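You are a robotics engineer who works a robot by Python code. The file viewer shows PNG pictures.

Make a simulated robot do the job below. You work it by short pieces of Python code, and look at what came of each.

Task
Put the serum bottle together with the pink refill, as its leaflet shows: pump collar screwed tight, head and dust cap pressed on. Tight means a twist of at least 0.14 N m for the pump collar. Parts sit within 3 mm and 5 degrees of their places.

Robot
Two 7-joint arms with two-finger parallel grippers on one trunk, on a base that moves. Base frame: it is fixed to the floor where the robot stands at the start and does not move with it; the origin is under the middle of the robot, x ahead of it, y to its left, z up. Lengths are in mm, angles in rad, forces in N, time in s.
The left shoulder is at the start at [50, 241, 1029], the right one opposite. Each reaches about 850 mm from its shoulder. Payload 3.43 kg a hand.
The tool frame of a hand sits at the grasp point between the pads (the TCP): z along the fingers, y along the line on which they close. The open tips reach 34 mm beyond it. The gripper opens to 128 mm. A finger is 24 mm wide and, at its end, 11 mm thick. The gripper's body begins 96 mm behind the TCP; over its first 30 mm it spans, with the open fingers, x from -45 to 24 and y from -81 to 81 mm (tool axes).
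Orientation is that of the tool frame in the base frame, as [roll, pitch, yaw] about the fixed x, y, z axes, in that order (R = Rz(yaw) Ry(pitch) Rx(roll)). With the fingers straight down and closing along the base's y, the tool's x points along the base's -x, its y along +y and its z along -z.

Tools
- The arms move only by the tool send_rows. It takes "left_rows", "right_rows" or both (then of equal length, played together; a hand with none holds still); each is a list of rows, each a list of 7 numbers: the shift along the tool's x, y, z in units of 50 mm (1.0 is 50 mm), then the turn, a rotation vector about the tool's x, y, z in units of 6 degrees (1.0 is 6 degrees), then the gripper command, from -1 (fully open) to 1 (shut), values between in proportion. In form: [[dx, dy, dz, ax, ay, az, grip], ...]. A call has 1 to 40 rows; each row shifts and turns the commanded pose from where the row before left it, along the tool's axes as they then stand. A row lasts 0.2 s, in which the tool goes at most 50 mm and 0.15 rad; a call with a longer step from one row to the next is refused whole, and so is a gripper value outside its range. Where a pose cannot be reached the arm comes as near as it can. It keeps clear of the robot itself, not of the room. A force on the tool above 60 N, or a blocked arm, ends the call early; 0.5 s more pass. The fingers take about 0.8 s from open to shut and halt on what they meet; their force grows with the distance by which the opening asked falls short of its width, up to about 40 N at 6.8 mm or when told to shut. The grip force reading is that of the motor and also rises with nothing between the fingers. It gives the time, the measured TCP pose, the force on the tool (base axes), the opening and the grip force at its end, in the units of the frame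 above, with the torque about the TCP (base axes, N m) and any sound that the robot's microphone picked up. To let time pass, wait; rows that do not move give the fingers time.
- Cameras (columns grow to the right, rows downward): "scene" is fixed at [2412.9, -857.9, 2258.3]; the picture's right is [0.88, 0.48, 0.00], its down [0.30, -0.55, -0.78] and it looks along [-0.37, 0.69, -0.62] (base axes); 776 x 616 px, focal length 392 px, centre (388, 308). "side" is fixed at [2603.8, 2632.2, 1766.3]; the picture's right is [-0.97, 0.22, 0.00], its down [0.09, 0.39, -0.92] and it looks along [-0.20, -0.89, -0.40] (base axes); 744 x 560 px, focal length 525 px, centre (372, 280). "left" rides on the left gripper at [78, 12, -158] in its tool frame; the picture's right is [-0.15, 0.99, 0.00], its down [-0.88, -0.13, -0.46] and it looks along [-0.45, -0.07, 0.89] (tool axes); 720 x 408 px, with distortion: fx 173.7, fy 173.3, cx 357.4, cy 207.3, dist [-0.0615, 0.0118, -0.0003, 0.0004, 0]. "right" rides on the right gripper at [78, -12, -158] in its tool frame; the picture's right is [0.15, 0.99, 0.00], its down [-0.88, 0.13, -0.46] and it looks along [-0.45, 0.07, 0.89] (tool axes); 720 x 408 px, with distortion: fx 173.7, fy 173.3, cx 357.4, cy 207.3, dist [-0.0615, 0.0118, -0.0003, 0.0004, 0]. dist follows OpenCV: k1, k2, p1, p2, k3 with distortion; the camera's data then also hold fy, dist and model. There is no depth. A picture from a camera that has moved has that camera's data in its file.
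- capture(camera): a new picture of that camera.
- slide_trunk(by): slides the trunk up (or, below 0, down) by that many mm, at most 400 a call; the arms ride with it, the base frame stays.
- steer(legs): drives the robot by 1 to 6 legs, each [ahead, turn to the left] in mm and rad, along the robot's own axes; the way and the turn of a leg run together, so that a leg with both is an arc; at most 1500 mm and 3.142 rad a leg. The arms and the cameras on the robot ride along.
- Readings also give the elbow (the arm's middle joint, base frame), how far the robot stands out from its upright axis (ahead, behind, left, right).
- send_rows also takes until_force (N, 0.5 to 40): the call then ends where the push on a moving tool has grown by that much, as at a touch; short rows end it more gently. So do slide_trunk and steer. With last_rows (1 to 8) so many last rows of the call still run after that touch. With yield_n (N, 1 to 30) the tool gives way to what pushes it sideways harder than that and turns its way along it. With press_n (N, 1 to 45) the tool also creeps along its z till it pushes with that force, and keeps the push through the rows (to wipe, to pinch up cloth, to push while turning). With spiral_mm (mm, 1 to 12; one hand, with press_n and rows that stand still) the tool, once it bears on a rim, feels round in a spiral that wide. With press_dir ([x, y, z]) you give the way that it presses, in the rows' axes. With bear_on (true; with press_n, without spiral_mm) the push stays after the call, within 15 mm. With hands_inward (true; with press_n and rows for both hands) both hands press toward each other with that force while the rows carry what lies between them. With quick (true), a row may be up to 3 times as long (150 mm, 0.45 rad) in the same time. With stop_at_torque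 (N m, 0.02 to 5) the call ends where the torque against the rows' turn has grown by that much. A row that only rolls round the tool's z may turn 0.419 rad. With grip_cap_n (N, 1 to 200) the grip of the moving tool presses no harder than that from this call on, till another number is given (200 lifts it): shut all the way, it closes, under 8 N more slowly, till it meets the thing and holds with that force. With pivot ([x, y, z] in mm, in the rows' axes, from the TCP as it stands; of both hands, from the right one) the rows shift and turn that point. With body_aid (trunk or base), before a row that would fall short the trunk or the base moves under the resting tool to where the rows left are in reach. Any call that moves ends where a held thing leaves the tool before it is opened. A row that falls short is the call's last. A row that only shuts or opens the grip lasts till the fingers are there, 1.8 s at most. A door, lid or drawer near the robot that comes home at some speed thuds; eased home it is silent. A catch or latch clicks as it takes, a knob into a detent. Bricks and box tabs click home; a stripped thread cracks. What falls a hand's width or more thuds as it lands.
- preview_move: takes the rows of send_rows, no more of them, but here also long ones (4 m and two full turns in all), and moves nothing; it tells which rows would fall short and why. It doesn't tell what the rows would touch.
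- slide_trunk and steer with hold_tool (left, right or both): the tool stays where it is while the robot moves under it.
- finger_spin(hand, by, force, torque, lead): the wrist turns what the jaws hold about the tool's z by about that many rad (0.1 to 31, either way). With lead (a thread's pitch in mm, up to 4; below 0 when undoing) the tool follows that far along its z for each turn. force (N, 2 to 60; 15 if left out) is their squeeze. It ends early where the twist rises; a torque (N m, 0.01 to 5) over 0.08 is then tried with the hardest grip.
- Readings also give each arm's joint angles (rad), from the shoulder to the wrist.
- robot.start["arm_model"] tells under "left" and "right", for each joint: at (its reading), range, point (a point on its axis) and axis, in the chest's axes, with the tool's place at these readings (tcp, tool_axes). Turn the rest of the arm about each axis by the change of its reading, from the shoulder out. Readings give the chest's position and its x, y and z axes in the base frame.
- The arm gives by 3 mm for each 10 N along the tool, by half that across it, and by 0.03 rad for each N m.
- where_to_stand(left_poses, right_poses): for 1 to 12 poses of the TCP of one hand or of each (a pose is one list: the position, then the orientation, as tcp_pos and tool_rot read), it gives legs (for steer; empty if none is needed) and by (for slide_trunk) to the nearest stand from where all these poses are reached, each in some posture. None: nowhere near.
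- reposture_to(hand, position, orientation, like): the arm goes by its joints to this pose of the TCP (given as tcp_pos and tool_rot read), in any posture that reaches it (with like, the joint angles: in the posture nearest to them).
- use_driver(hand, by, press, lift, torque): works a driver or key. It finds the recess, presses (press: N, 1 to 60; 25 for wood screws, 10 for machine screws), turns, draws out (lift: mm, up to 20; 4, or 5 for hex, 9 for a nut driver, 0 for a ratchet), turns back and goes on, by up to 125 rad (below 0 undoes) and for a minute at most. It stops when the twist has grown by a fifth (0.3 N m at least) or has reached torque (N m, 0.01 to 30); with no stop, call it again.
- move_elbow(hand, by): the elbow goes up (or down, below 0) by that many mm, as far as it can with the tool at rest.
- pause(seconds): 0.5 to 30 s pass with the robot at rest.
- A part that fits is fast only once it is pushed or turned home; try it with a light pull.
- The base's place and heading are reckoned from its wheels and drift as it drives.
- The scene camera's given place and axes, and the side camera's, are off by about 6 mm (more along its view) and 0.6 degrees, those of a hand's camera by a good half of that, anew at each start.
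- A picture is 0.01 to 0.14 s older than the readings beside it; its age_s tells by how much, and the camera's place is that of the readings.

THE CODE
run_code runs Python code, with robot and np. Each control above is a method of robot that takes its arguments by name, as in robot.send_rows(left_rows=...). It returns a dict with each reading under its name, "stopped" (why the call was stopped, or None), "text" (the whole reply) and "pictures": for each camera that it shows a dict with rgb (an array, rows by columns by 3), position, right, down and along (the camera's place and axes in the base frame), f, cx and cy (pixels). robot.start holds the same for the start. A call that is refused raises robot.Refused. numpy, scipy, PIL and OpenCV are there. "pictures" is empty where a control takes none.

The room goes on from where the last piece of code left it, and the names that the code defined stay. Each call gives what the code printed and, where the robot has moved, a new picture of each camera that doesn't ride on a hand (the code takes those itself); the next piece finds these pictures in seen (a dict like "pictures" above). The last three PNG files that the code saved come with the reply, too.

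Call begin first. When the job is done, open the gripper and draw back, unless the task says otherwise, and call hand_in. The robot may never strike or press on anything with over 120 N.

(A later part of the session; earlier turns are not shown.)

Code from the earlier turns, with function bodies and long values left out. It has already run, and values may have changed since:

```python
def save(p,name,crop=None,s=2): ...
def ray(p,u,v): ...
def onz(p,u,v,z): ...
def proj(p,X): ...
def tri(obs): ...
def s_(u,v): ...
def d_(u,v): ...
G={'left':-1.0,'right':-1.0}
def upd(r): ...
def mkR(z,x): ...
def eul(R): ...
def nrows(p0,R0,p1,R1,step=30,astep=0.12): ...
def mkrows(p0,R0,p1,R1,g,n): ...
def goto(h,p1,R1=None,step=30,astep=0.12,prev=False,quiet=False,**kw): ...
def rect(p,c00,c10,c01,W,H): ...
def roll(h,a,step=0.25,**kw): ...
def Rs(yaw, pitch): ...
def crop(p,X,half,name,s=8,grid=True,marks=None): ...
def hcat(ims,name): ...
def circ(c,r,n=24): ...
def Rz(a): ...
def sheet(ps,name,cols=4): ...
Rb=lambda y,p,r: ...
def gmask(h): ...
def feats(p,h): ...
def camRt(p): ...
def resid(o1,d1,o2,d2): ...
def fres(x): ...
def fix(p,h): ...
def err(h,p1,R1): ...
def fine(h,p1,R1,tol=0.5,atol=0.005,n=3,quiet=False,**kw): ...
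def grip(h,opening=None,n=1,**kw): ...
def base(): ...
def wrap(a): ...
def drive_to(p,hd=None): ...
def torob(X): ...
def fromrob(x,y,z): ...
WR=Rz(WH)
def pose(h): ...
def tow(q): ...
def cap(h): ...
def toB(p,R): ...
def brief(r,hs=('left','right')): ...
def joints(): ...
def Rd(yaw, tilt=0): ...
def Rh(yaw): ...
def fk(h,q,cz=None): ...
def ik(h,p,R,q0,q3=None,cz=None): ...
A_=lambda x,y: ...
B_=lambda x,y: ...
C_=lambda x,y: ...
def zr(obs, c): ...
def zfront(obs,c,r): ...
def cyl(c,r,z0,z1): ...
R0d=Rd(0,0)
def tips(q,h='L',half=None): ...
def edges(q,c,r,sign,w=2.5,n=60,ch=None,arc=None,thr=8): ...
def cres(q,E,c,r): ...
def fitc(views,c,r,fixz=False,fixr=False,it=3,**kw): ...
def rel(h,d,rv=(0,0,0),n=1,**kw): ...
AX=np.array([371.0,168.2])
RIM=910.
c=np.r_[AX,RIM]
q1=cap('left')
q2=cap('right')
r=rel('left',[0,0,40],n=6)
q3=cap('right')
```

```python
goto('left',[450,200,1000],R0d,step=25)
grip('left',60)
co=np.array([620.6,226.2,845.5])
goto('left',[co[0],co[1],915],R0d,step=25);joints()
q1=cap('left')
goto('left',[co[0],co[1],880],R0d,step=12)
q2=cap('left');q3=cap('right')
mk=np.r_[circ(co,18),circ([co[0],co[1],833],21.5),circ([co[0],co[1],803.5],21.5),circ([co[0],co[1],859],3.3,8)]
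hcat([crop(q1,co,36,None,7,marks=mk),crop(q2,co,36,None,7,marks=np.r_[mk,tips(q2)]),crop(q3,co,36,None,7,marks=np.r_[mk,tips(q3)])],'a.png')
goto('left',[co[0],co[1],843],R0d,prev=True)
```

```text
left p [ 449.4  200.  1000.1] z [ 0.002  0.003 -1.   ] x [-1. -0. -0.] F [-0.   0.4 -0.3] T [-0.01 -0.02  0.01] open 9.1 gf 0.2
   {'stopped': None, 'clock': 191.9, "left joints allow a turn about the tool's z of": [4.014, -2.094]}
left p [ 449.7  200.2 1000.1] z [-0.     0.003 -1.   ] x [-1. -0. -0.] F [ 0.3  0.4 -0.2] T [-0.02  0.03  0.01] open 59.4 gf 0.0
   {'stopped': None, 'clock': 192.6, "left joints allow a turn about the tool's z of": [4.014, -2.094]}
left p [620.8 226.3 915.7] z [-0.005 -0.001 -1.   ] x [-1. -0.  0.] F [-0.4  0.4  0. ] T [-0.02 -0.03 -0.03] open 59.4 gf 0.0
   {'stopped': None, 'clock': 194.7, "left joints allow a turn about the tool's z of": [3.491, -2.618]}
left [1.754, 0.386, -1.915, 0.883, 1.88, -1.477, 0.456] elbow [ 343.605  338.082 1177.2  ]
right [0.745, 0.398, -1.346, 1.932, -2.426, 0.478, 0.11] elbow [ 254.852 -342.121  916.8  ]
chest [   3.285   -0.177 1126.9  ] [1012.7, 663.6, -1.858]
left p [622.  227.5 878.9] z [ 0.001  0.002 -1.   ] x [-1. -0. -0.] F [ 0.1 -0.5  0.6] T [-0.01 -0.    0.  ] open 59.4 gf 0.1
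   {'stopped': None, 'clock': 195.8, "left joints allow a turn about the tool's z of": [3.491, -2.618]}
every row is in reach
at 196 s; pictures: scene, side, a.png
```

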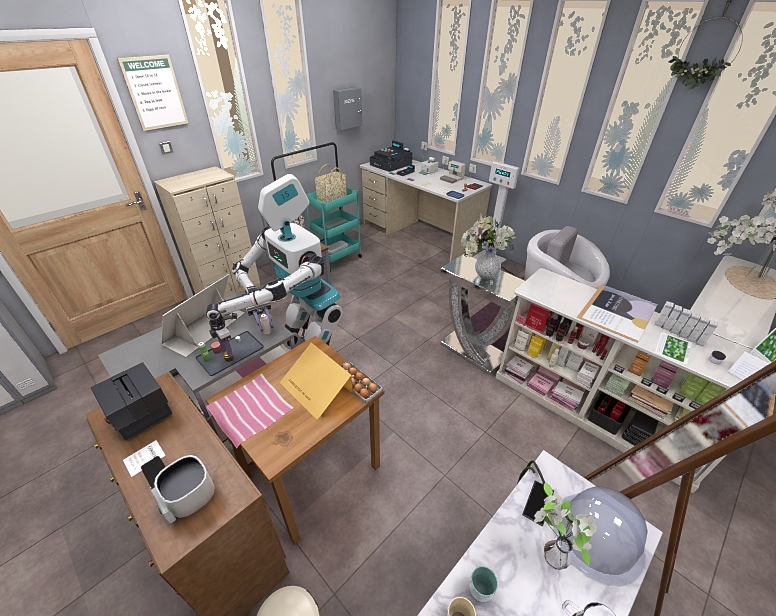

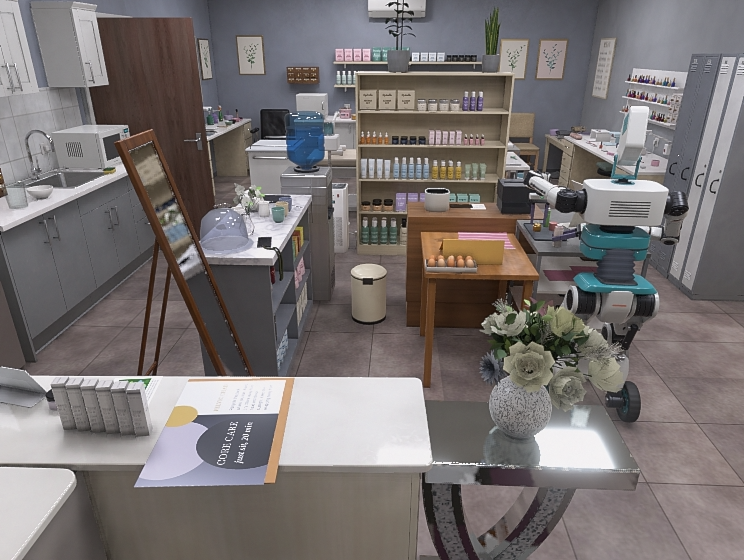

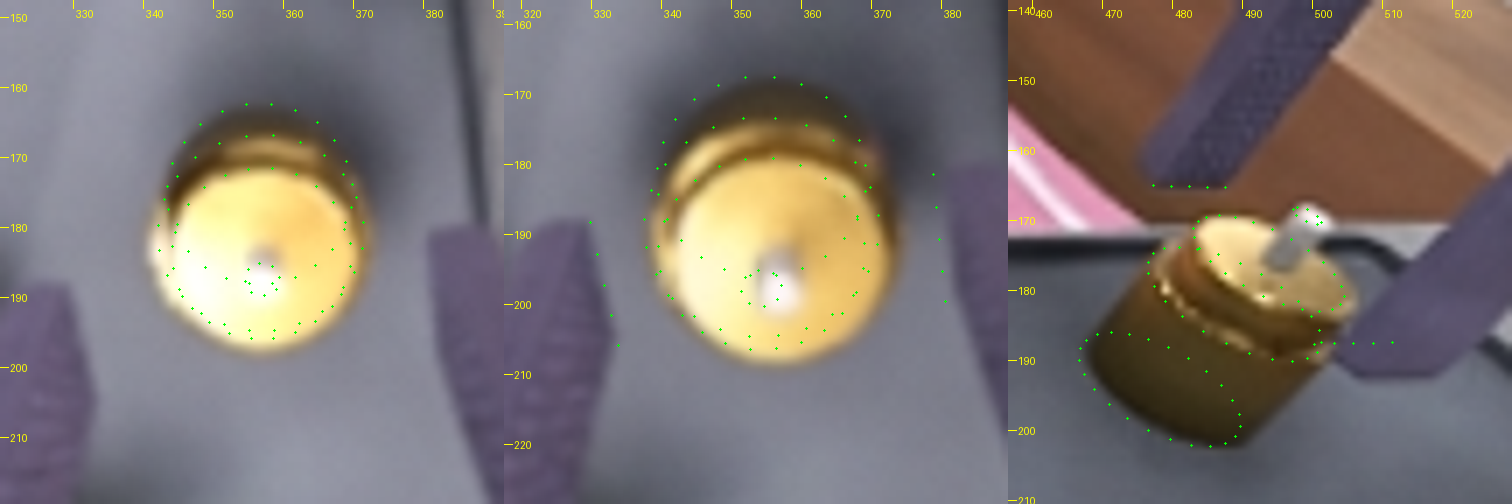

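```python
p,R=pose('left')
r=rel('left',[0.2,-0.5,844-879.5],n=10,until_force=4);brief(r,('left',))
grip('left',None,grip_cap_n=12)
qa=cap('left')
grip('left',54)
roll('left',-np.pi/2,step=0.2)
qb=cap('left')
grip('left',None,grip_cap_n=15)
qc=cap('left');GC=pose('left')
ims=[]
for q in(qa,qb,qc):
    p=q['L'][0];cc=np.array([p[0],p[1],845.5]);ims.append(crop(q,cc,32,None,8,marks=np.r_[circ(cc,18),circ(cc+[0,0,13.5],3.3,8)]))
hcat(ims,'a.png')
```

```text
left p [619.4 225.7 844.8] z [ 0.001  0.002 -1.   ] x [-1. -0. -0.] F [-0.6 -0.2  1.3] T [ 0.01 -0.01 -0.03] open 59.4 gf 0.0
   {'stopped': None, 'clock': 198.2, "left joints allow a turn about the tool's z of": [3.491, -2.618]}
left p [619.6 225.9 844.9] z [ 0.002  0.001 -1.   ] x [-1. -0. -0.] F [-0.3  1.   0.8] T [ 0.01  0.   -0.01] open 44.9 gf 11.4
   {'stopped': None, 'clock': 199.7, "left joints allow a turn about the tool's z of": [3.491, -2.618]}
left p [619.5 225.8 844.8] z [ 0.002  0.001 -1.   ] x [-1. -0. -0.] F [0.3 0.1 0. ] T [-0.   -0.03 -0.02] open 54.1 gf 0.1
   {'stopped': None, 'clock': 200.3, "left joints allow a turn about the tool's z of": [3.491, -2.618]}
left p [622.4 224.9 843.5] z [ 0.005  0.002 -1.   ] x [-0. -1. -0.] F [-0.5 -1.1 -0.2] T [-0.01 -0.01  0.02] open 54.1 gf 0.1
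   {'stopped': None, 'clock': 202.4, "left joints allow a turn about the tool's z of": [5.061, -1.047]}
left p [622.5 224.8 843.7] z [ 0.004 -0.001 -1.   ] x [-0. -1.  0.] F [ 0.1 -0.1 -0.8] T [ 0.    0.   -0.01] open 45.0 gf 11.8
   {'stopped': None, 'clock': 203.9, "left joints allow a turn about the tool's z of": [5.061, -1.047]}
at 204 s; pictures: scene, side, a.png
```

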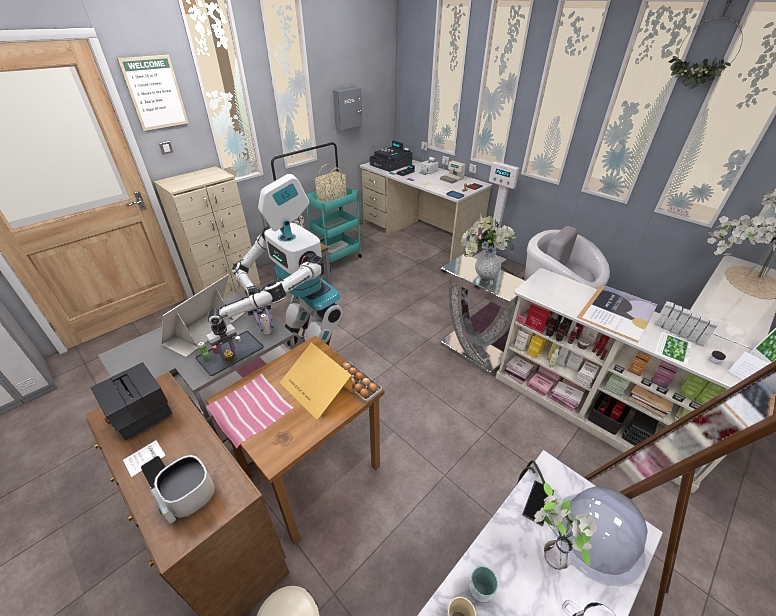

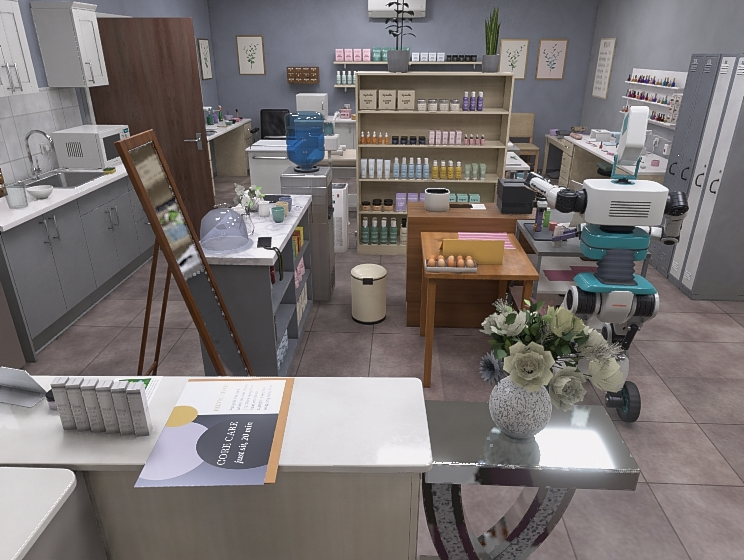

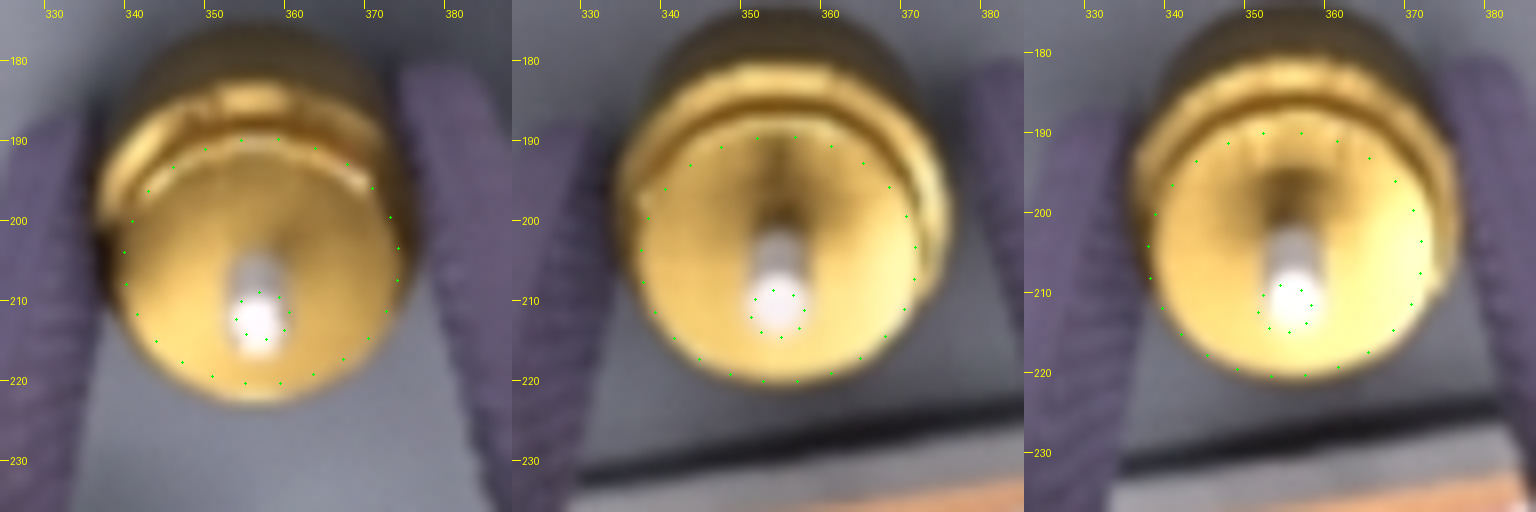

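```python
Rq=R0d@Rz(-np.pi/2)
r=rel('left',[0,0,25],n=5);brief(r,('left',))
goto('left',[600,222,985],Rq,step=25)
goto('left',[AX[0],AX[1],985],Rq,step=25)
goto('left',[AX[0],AX[1],970],Rq,step=8);joints()
Q=[]
Q.append((cap('left'),cap('right')))
for k in range(3):
    roll('left',np.pi/2,step=0.25);Q.append((cap('left'),cap('right')))
c=np.r_[AX,RIM]
hcat([crop(q[1],c+[0,0,25],45,None,4) for q in Q],'a.png')
hcat([crop(q[0],(356,195),36,None,5) for q in Q],'b.png')
save(Q[0][1],'r.png')
```

```text
left p [621.6 225.3 869.4] z [ 0.009  0.002 -1.   ] x [-0. -1. -0.] F [ 0.6 -0.7 -0.7] T [-0.01  0.01  0.  ] open 45.0 gf 12.0
   {'stopped': None, 'clock': 205.4, "left joints allow a turn about the tool's z of": [5.061, -1.047]}
left p [600.3 222.3 985.4] z [-0.004  0.003 -1.   ] x [-0. -1. -0.] F [-0.1  0.3 -0.2] T [-0.    0.01  0.01] open 45.0 gf 12.0
   {'stopped': None, 'clock': 206.9, "left joints allow a turn about the tool's z of": [5.061, -1.047]}
left p [369.5 167.6 984.7] z [ 0.001 -0.01  -1.   ] x [ 0.01 -1.    0.01] F [ 0.1  0.7 -0.9] T [-0.02 -0.01  0.  ] open 45.0 gf 11.9
   {'stopped': None, 'clock': 209.3, "left joints allow a turn about the tool's z of": [5.934, -0.524]}
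left p [373.1 167.4 969.3] z [-0.001  0.001 -1.   ] x [-0. -1. -0.] F [-0.2 -0.8  0.1] T [-0.01 -0.    0.04] open 45.0 gf 11.8
   {'stopped': None, 'clock': 210.0, "left joints allow a turn about the tool's z of": [5.76, -0.524]}
left [2.182, 0.75, -1.995, 2.103, 1.96, -1.375, 2.789] elbow [ 254.008  439.141 1258.   ]
right [0.745, 0.398, -1.344, 1.932, -2.424, 0.478, 0.11] elbow [ 252.352 -342.13   916.4  ]
chest [   3.566    0.636 1128.2  ] [1012.7, 663.6, -1.858]
left p [372.  168.2 969.5] z [ 0.     0.006 -1.   ] x [-1.  0. -0.] F [-0.8 -0.   0.8] T [-0.01  0.01  0.01] open 45.0 gf 11.8
   {'stopped': None, 'clock': 211.9, "left joints allow a turn about the tool's z of": [4.189, -2.094]}
left p [371.7 167.8 969.5] z [-0.001  0.005 -1.   ] x [0. 1. 0.] F [-0.  -0.2  0. ] T [-0.01 -0.02 -0.01] open 45.0 gf 11.8
   {'stopped': None, 'clock': 213.8, "left joints allow a turn about the tool's z of": [2.618, -3.665]}
left p [372.4 168.2 970.5] z [ 0.004  0.005 -1.   ] x [ 1.   -0.01  0.  ] F [-0.2  0.2 -0.9] T [ 0.    0.03 -0.02] open 45.0 gf 11.9
   {'stopped': None, 'clock': 215.8, "left joints allow a turn about the tool's z of": [1.047, -5.236]}
at 216 s; pictures: scene, side, a.png, b.png, r.png
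```

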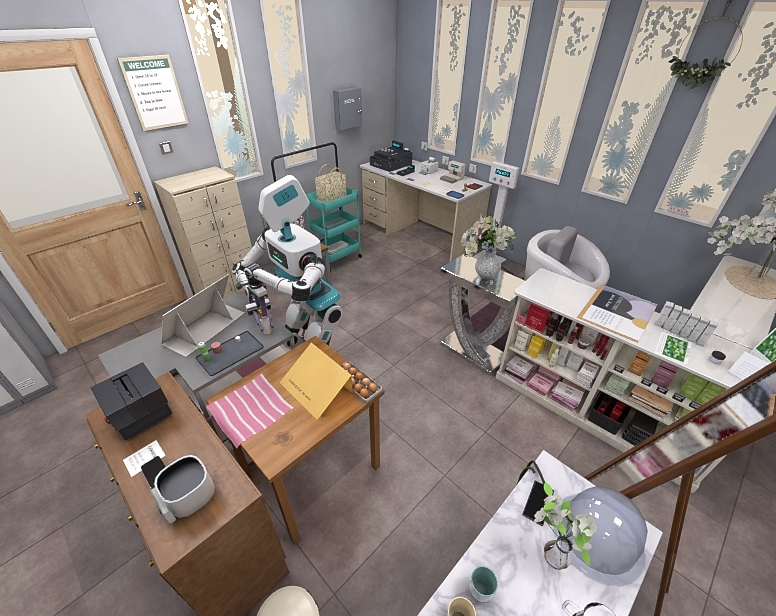

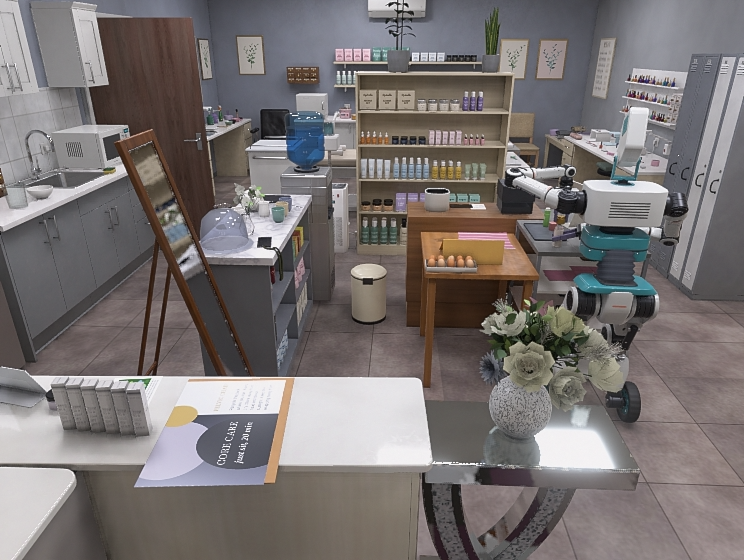

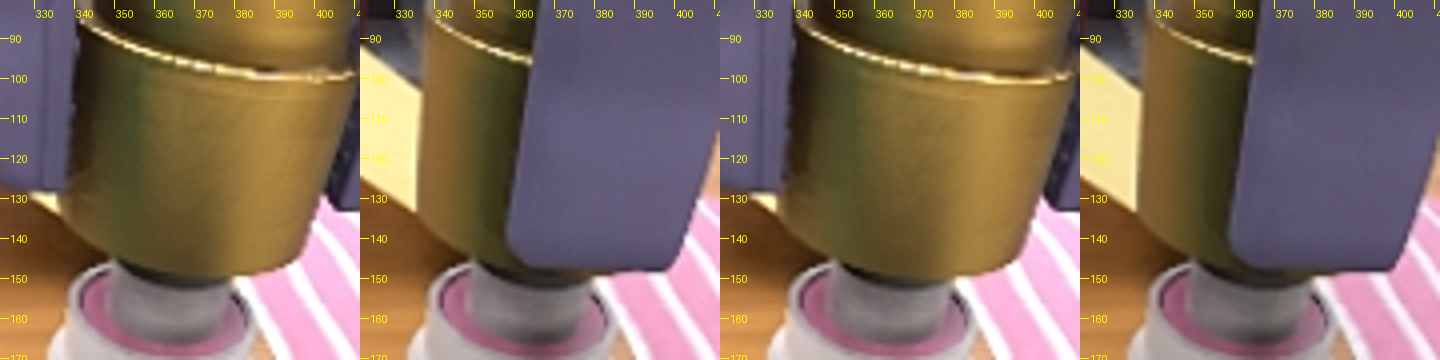

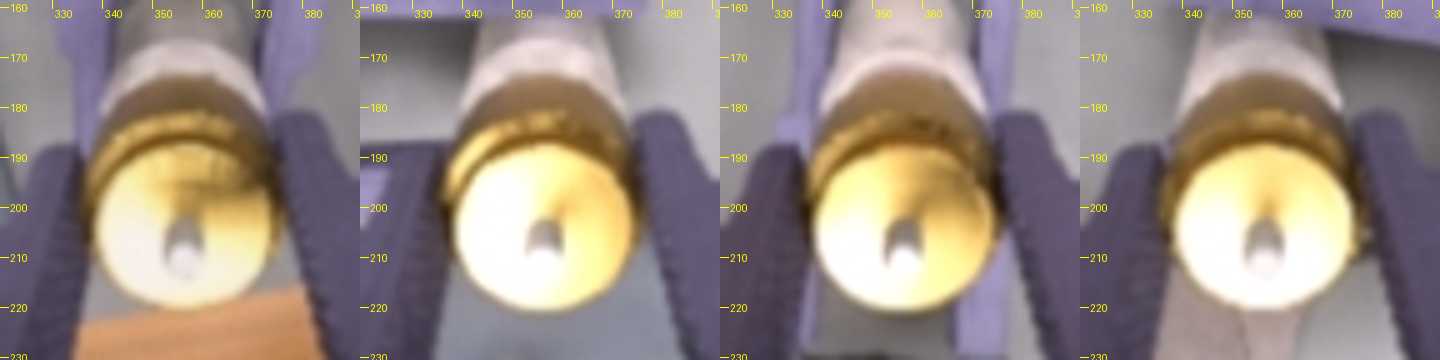

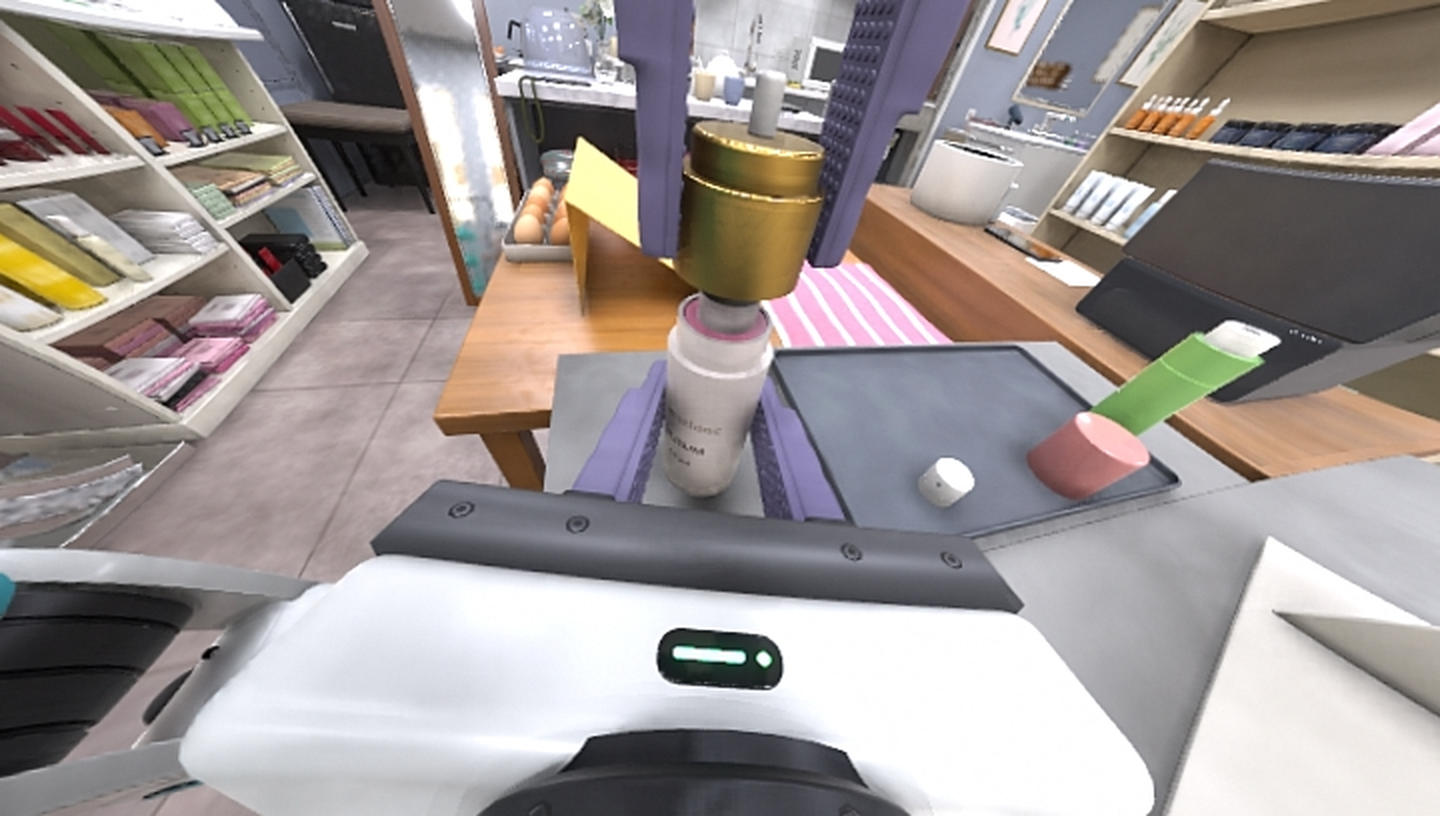

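```python
roll('left',-3*np.pi/2,step=0.25)
r=rel('left',[-1.0,0.2,-15],rv=[-0.003,0,0],n=10,until_force=3);brief(r,('left',))
q1=cap('left');q2=cap('right')
p=q2['L'][0];zb=p[2]-40.3
mk=np.r_[circ([*AX,zb],22.6),circ([*AX,zb+30],22.6),circ([*AX,zb+42],18.8),circ([*AX,896],22.8),circ([*AX,zb+55.5],3.5,8)]
crop(q2,[*AX,zb+15],60,'a.png',8,marks=mk);crop(q1,(356,190),40,'b.png',10,marks=mk)
```

```text
left p [372.5 168.7 971. ] z [-0.001  0.001 -1.   ] x [-0.01 -1.   -0.  ] F [ 0.8 -0.1  0. ] T [ 0.01 -0.02  0.  ] open 45.0 gf 12.4
   {'stopped': None, 'clock': 219.9, "left joints allow a turn about the tool's z of": [5.76, -0.524]}
left p [371.2 168.1 954.4] z [-0.004  0.001 -1.   ] x [-0.01 -1.   -0.  ] F [ 0.5 -1.9 -0.9] T [ 0.02 -0.    0.01] open 45.0 gf 11.8
   {'stopped': None, 'clock': 222.3, "left joints allow a turn about the tool's z of": [5.76, -0.175]}
a.png origin 306 74 scale 8
b.png origin 316 150 scale 10
at 222 s; pictures: scene, side, a.png, b.png
```

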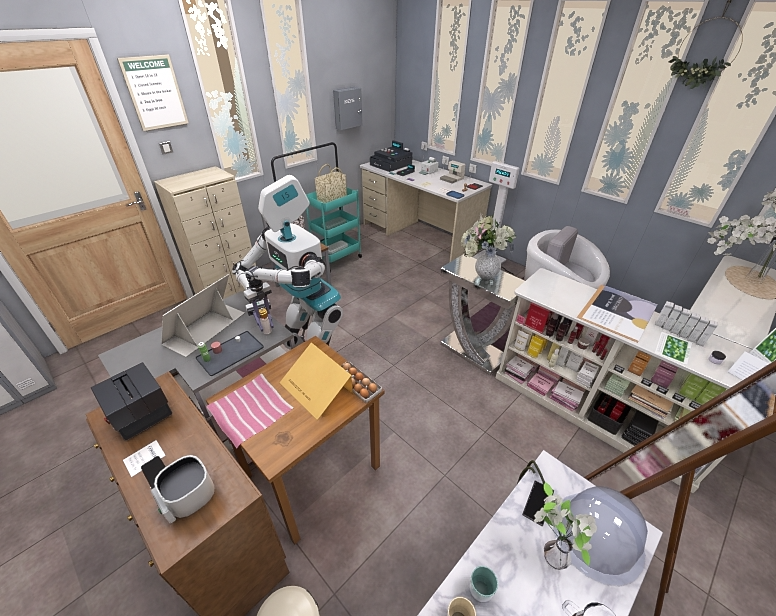

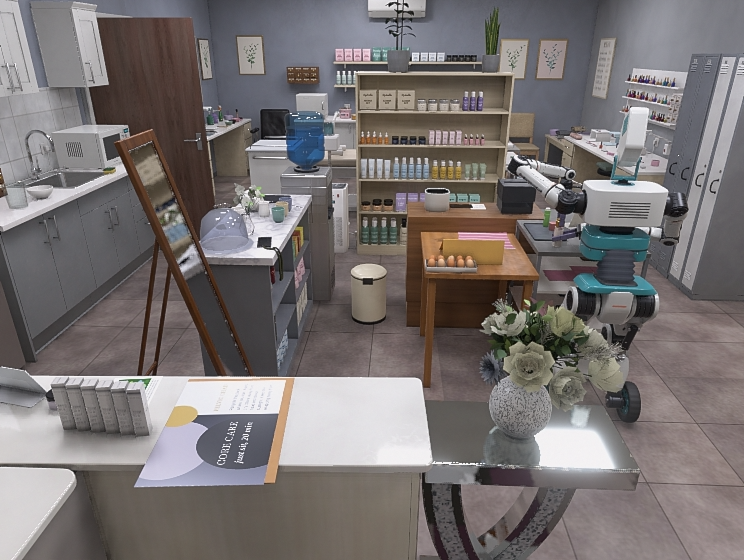

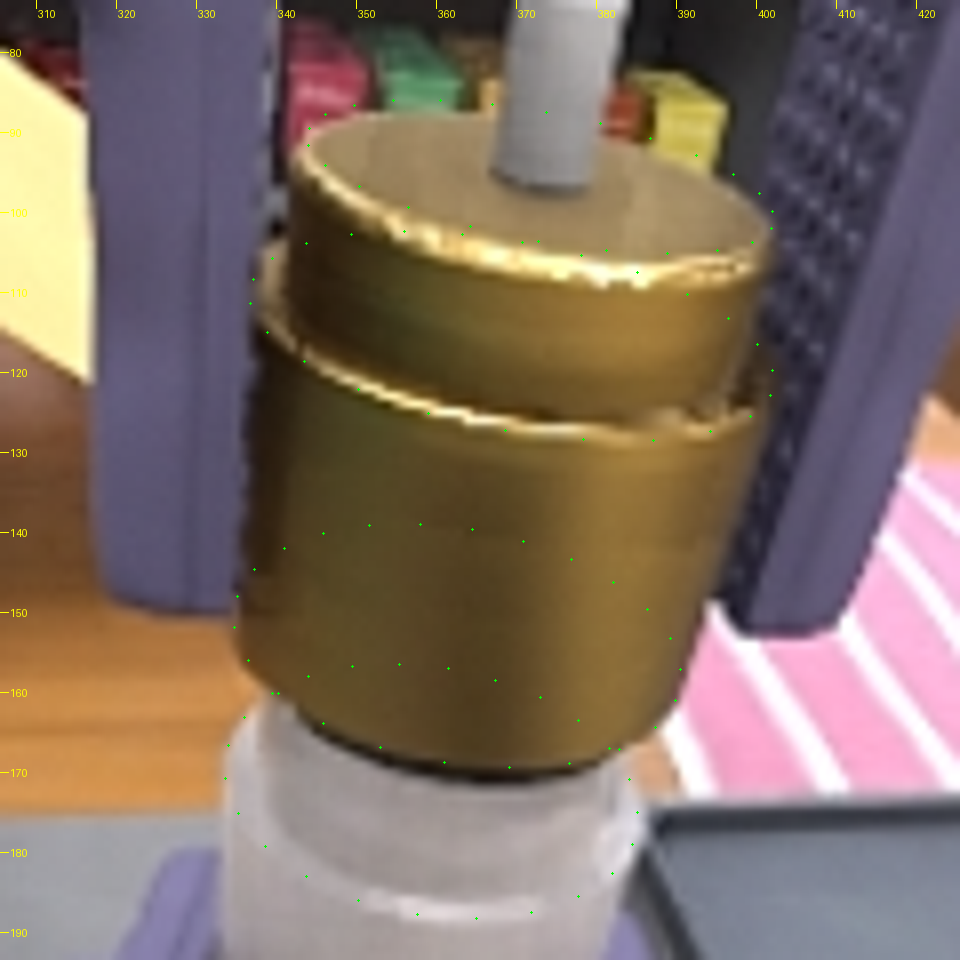

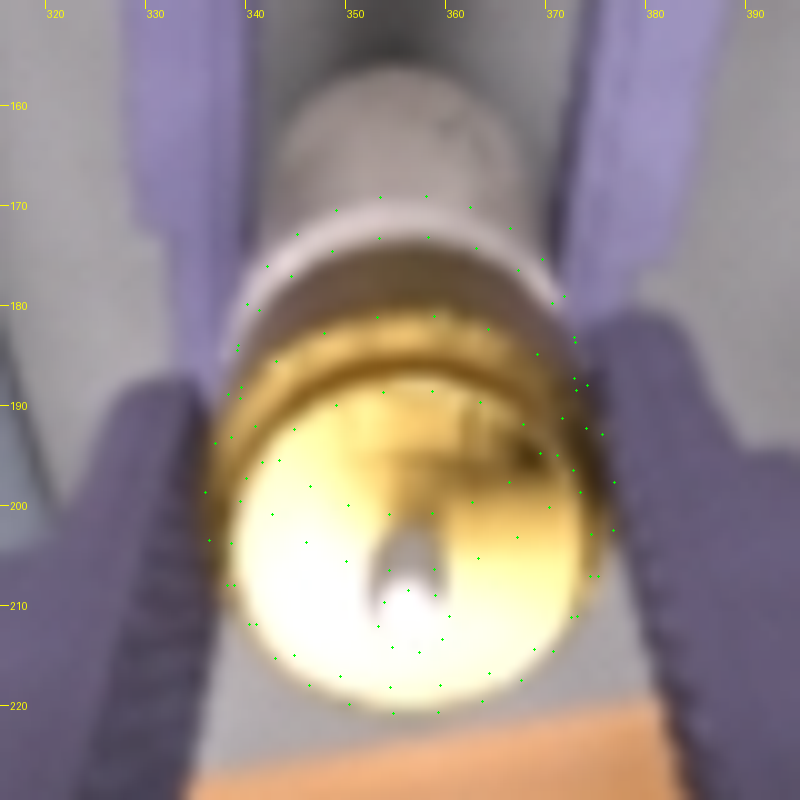

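```python
r=rel('left',[0,0.2,-20],n=28,until_force=4);brief(r)
r=upd(robot.pause(seconds=1));brief(r)
q2=cap('right');Qrest=q2
p=q2['L'][0];zb=p[2]-40.3;print(zb)
mk=np.r_[circ([*AX,zb],22.6),circ([*AX,zb+30],22.6),circ([*AX,896],22.8)]
crop(q2,(366,150),60,'a.png',8,marks=mk)
```

```text
left p [371.5 167.3 950.9] z [-0.004  0.001 -1.   ] x [-0.01 -1.   -0.  ] F [-0.5 -0.2  0. ] T [0.   0.02 0.  ] open 45.0 gf 12.3
right p [371.3 165.2 856.1] z [ 0.208  0.915 -0.345] x [0.08 0.34 0.94] F [0.1 0.3 0.8] T [ 0.02 -0.01  0.03] open 45.3 gf 23.9
   {'stopped': "stopped in row 12 (left hand): the force on the tool changed by as much as was asked; the commanded pose now lies on the row's line, as far along as the tool got", 'clock': 225.2, "left joints allow a turn about the tool's z of": [5.76, -0.175], 'stopped in row 12 (left hand)': "the force on the tool changed by as much as was asked; the commanded pose now lies on the row's line, as far along as the tool got"}
left p [371.5 167.3 950.9] z [-0.004  0.001 -1.   ] x [-0.01 -1.   -0.  ] F [ 0.1 -1.2  1.3] T [ 0.02 -0.03  0.01] open 45.0 gf 11.9
right p [371.3 165.2 856.1] z [ 0.208  0.915 -0.345] x [0.08 0.34 0.94] F [-0.1 -1.4  0.5] T [-0.04 -0.04  0.02] open 45.3 gf 23.9
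   {'stopped': None, 'clock': 226.2}
910.5999999999999
a.png origin 306 90 scale 8
at 226 s; pictures: scene, side, a.png
```

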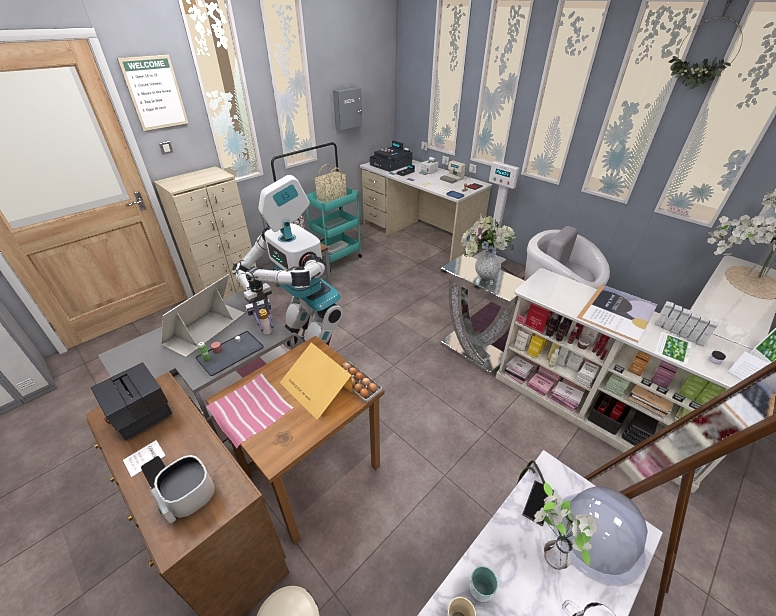

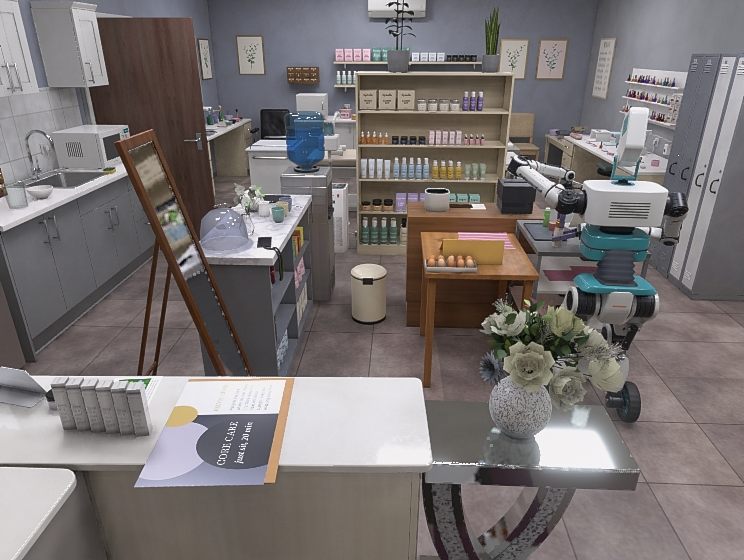

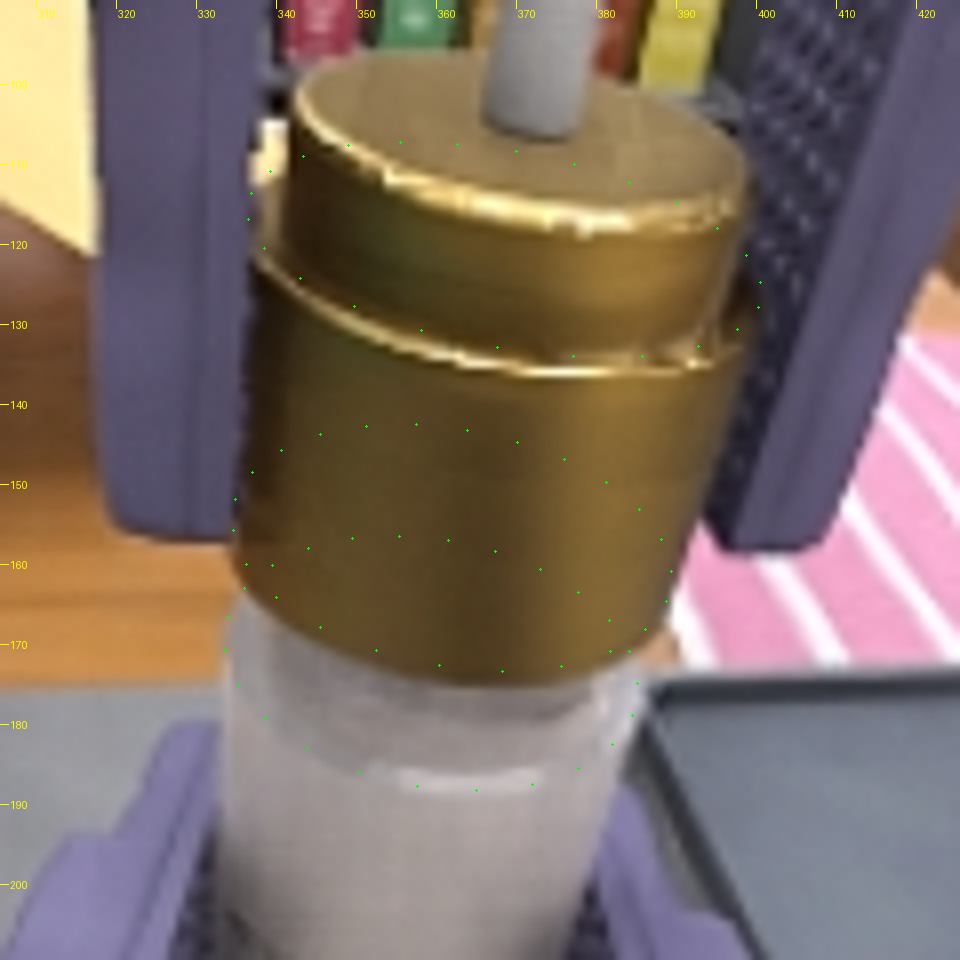

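```python
def still(h,n=6,**kw):
    r=upd(robot.send_rows(**{h+'_rows':[[0,0,0,0,0,0,G[h]]]*n},**kw));brief(r);return r
r=still('left',5,grip_cap_n=25)
r=still('left',12,press_n=6,bear_on=True)
r=upd(robot.pause(seconds=1.5));brief(r);print(r['text'])
q2=cap('right');crop(q2,(366,150),60,'a.png',8,marks=mk)
```

```text
left p [371.5 167.4 950.9] z [-0.004  0.001 -1.   ] x [-0.01 -1.   -0.  ] F [-0.5  0.8 -0.1] T [ 0.02 -0.    0.03] open 44.5 gf 22.5
right p [371.3 165.2 856.1] z [ 0.212  0.914 -0.345] x [0.08 0.34 0.94] F [-0.7 -0.8 -0.3] T [ 0.01 -0.02  0.  ] open 45.3 gf 24.1
   {'stopped': None, 'clock': 227.2, "left joints allow a turn about the tool's z of": [5.76, -0.175]}
left p [371.6 167.1 950.8] z [-0.001  0.004 -1.   ] x [-0.01 -1.   -0.  ] F [-1.  -0.2  4.6] T [ 0.05 -0.04  0.03] open 44.5 gf 22.9
right p [371.4 165.2 856.1] z [ 0.213  0.914 -0.345] x [0.08 0.33 0.94] F [ 1.8 -1.  -0.2] T [-0.04  0.05 -0.04] open 45.3 gf 23.4
   {'stopped': None, 'clock': 229.8, 'left_still pressing with': 6, "left joints allow a turn about the tool's z of": [5.76, -0.175]}
left p [371.7 167.1 950.8] z [-0.001  0.004 -1.   ] x [-0.01 -1.   -0.  ] F [-1.4 -0.1  4.8] T [ 0.04 -0.05  0.01] open 44.5 gf 22.9
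right p [371.4 165.2 856.1] z [ 0.213  0.914 -0.345] x [0.08 0.33 0.94] F [ 1.5 -0.4 -0.6] T [ 0.01  0.02 -0.06] open 45.3 gf 24.0
   {'stopped': None, 'clock': 231.3, 'left_still pressing with': 6}
clock: 231.3
left_tcp_pos: [1067.7, 259.8, 950.8]
left_tool_rot: [3.141, 0.004, 2.845]
left_force: [0.3, 1.4, 4.8]
left_mean force: [0.93, 0.92, 5.8]
left_still pressing with: 6
left_torque: [-0.06, -0.02, 0.01]
left_opening: 44.5
left_grip_force: 22.9
left_joint angles: [2.126, 0.752, -2.002, 2.124, 1.897, -1.346, 2.812]
left_elbow: [1360.5, 288.5, 1247.4]
right_tcp_pos: [1065.9, 260.6, 856.1]
right_tool_rot: [-3.133, -1.219, -0.525]
right_force: [-0.8, -1.3, -0.6]
right_mean force: [-0.56, -1.07, -0.03]
right_torque: [0.02, -0.02, -0.06]
right_opening: 45.3
right_grip_force: 24.0
right_joint angles: [0.744, 0.398, -1.346, 1.929, -2.424, 0.475, 0.108]
right_elbow: [612.8, 518.6, 914.4]
trunk travel left (down, up): [-300.0, 101.0]
robot x, y, heading: [1012.7, 663.6, -1.858]
stands out: [434.0, 280.0, 508.0, 403.0]
chest position: [1012.4, 659.9, 1128.1]
chest axes: [[-0.2847, -0.9586, 0.0002], [0.9586, -0.2847, 0.0001], [0.0, 0.0002, 1.0]]
stops so far: 1
a.png origin 306 90 scale 8
at 231 s; pictures: scene, side, a.png
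```

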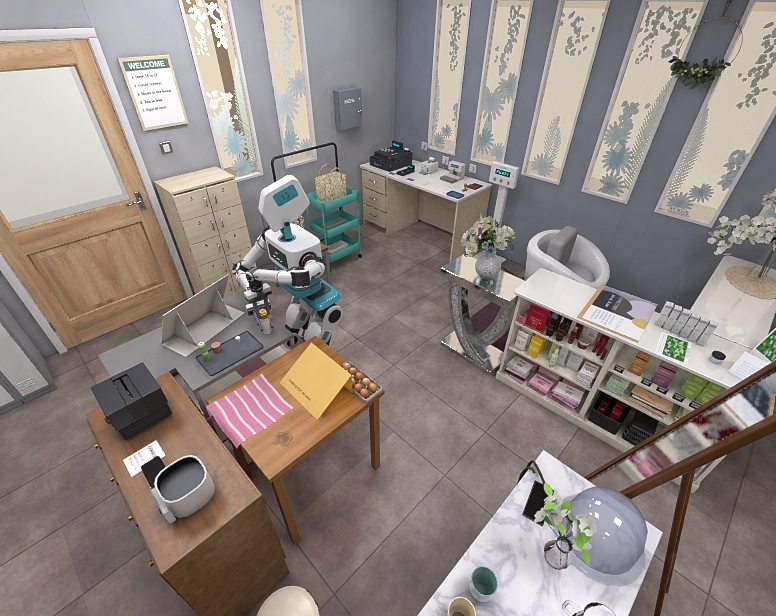

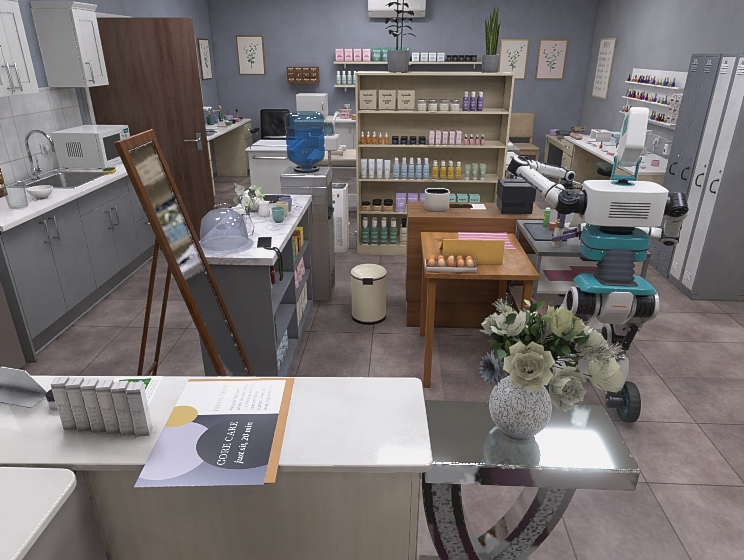

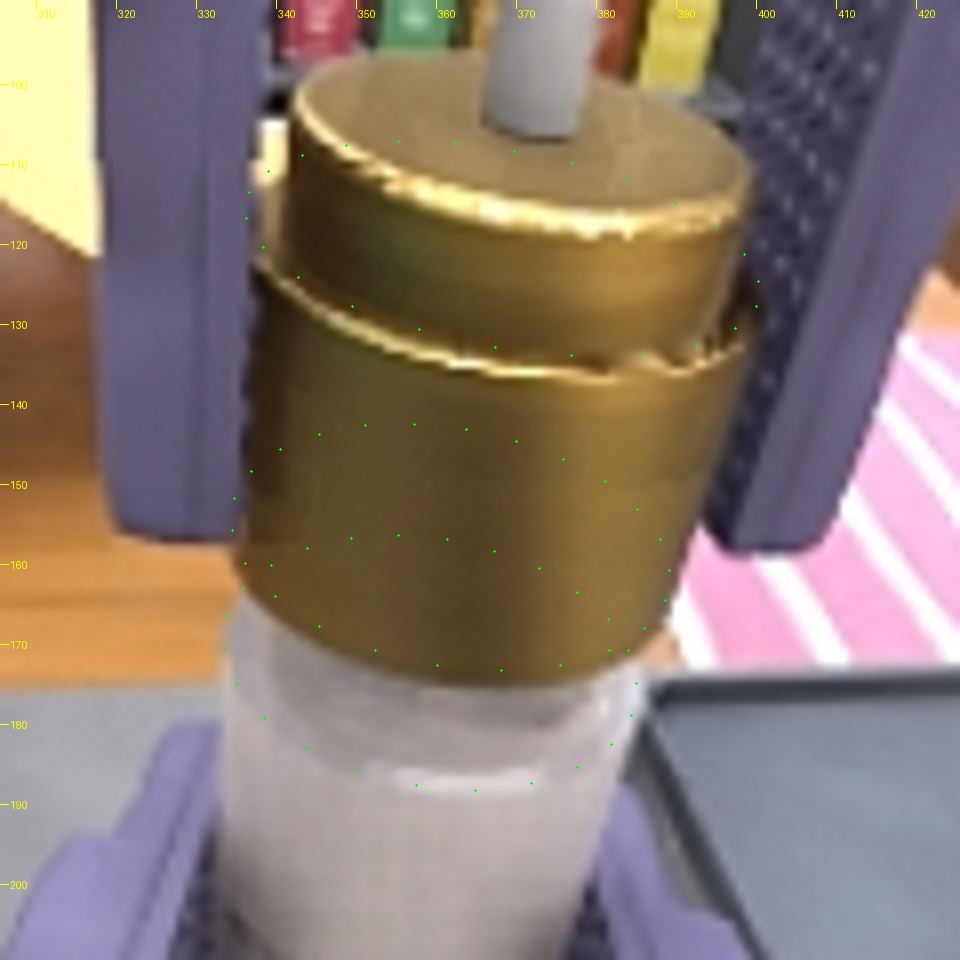

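```python
def ft(n=6,show=True):
    A=[]
    for i in range(n):
        r=upd(robot.pause(seconds=0.5))
        A.append(np.r_[WR.T@r['left_mean force'],WR.T@r['left_torque'],WR.T@r['right_mean force'],WR.T@r['right_torque']])
    A=np.mean(A,0)
    if show: print('L F',A[:3].round(2),'T',A[3:6].round(3),'| R F',A[6:9].round(2),'T',A[9:].round(3),'| z',pose('left')[0])
    return A
a=ft(8)
rel('left',[0,0,3],n=2);a0=ft(8)
d=a-a0;print('contact xy',(-0.041*d[0]-d[4])/d[2]*1000,(d[3]-0.041*d[1])/d[2]*1000)
rel('left',[0.9,0.2,0],n=1)
r=rel('left',[0,0,-14],n=24,until_force=4);brief(r)
q2=cap('right');crop(q2,(366,150),60,'a.png',8,marks=mk)
```

```text
L F [-1.23  0.29  5.41] T [ 0.066 -0.034  0.022] | R F [ 1.36 -0.04 -0.05] T [-0.014  0.022 -0.02 ] | z [371.9   167.093 950.7  ]
L F [-0.05  0.02 -0.06] T [-0.004  0.005 -0.008] | R F [-0.44  0.07  0.03] T [-0.018 -0.008 -0.007] | z [371.663 167.544 950.9  ]
contact xy 16.04504648509265 10.801761980077448
left p [371.9 168.8 945.1] z [ 0.001 -0.    -1.   ] x [-0.01 -1.    0.  ] F [ 0.7 -0.5  0.7] T [-0.04 -0.05  0.01] open 44.5 gf 22.7
right p [371.3 165.2 856.1] z [ 0.212  0.915 -0.345] x [0.08 0.34 0.94] F [-0.2 -0.1 -0.4] T [ 0.02 -0.01  0.02] open 45.3 gf 23.7
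   {'stopped': "stopped in row 13 (left hand): the force on the tool changed by as much as was asked; the commanded pose now lies on the row's line, as far along as the tool got", 'clock': 243.8, "left joints allow a turn about the tool's z of": [5.76, -0.175], 'stopped in row 13 (left hand)': "the force on the tool changed by as much as was asked; the commanded pose now lies on the row's line, as far along as the tool got"}
a.png origin 306 90 scale 8
at 244 s; pictures: scene, side, a.png
```

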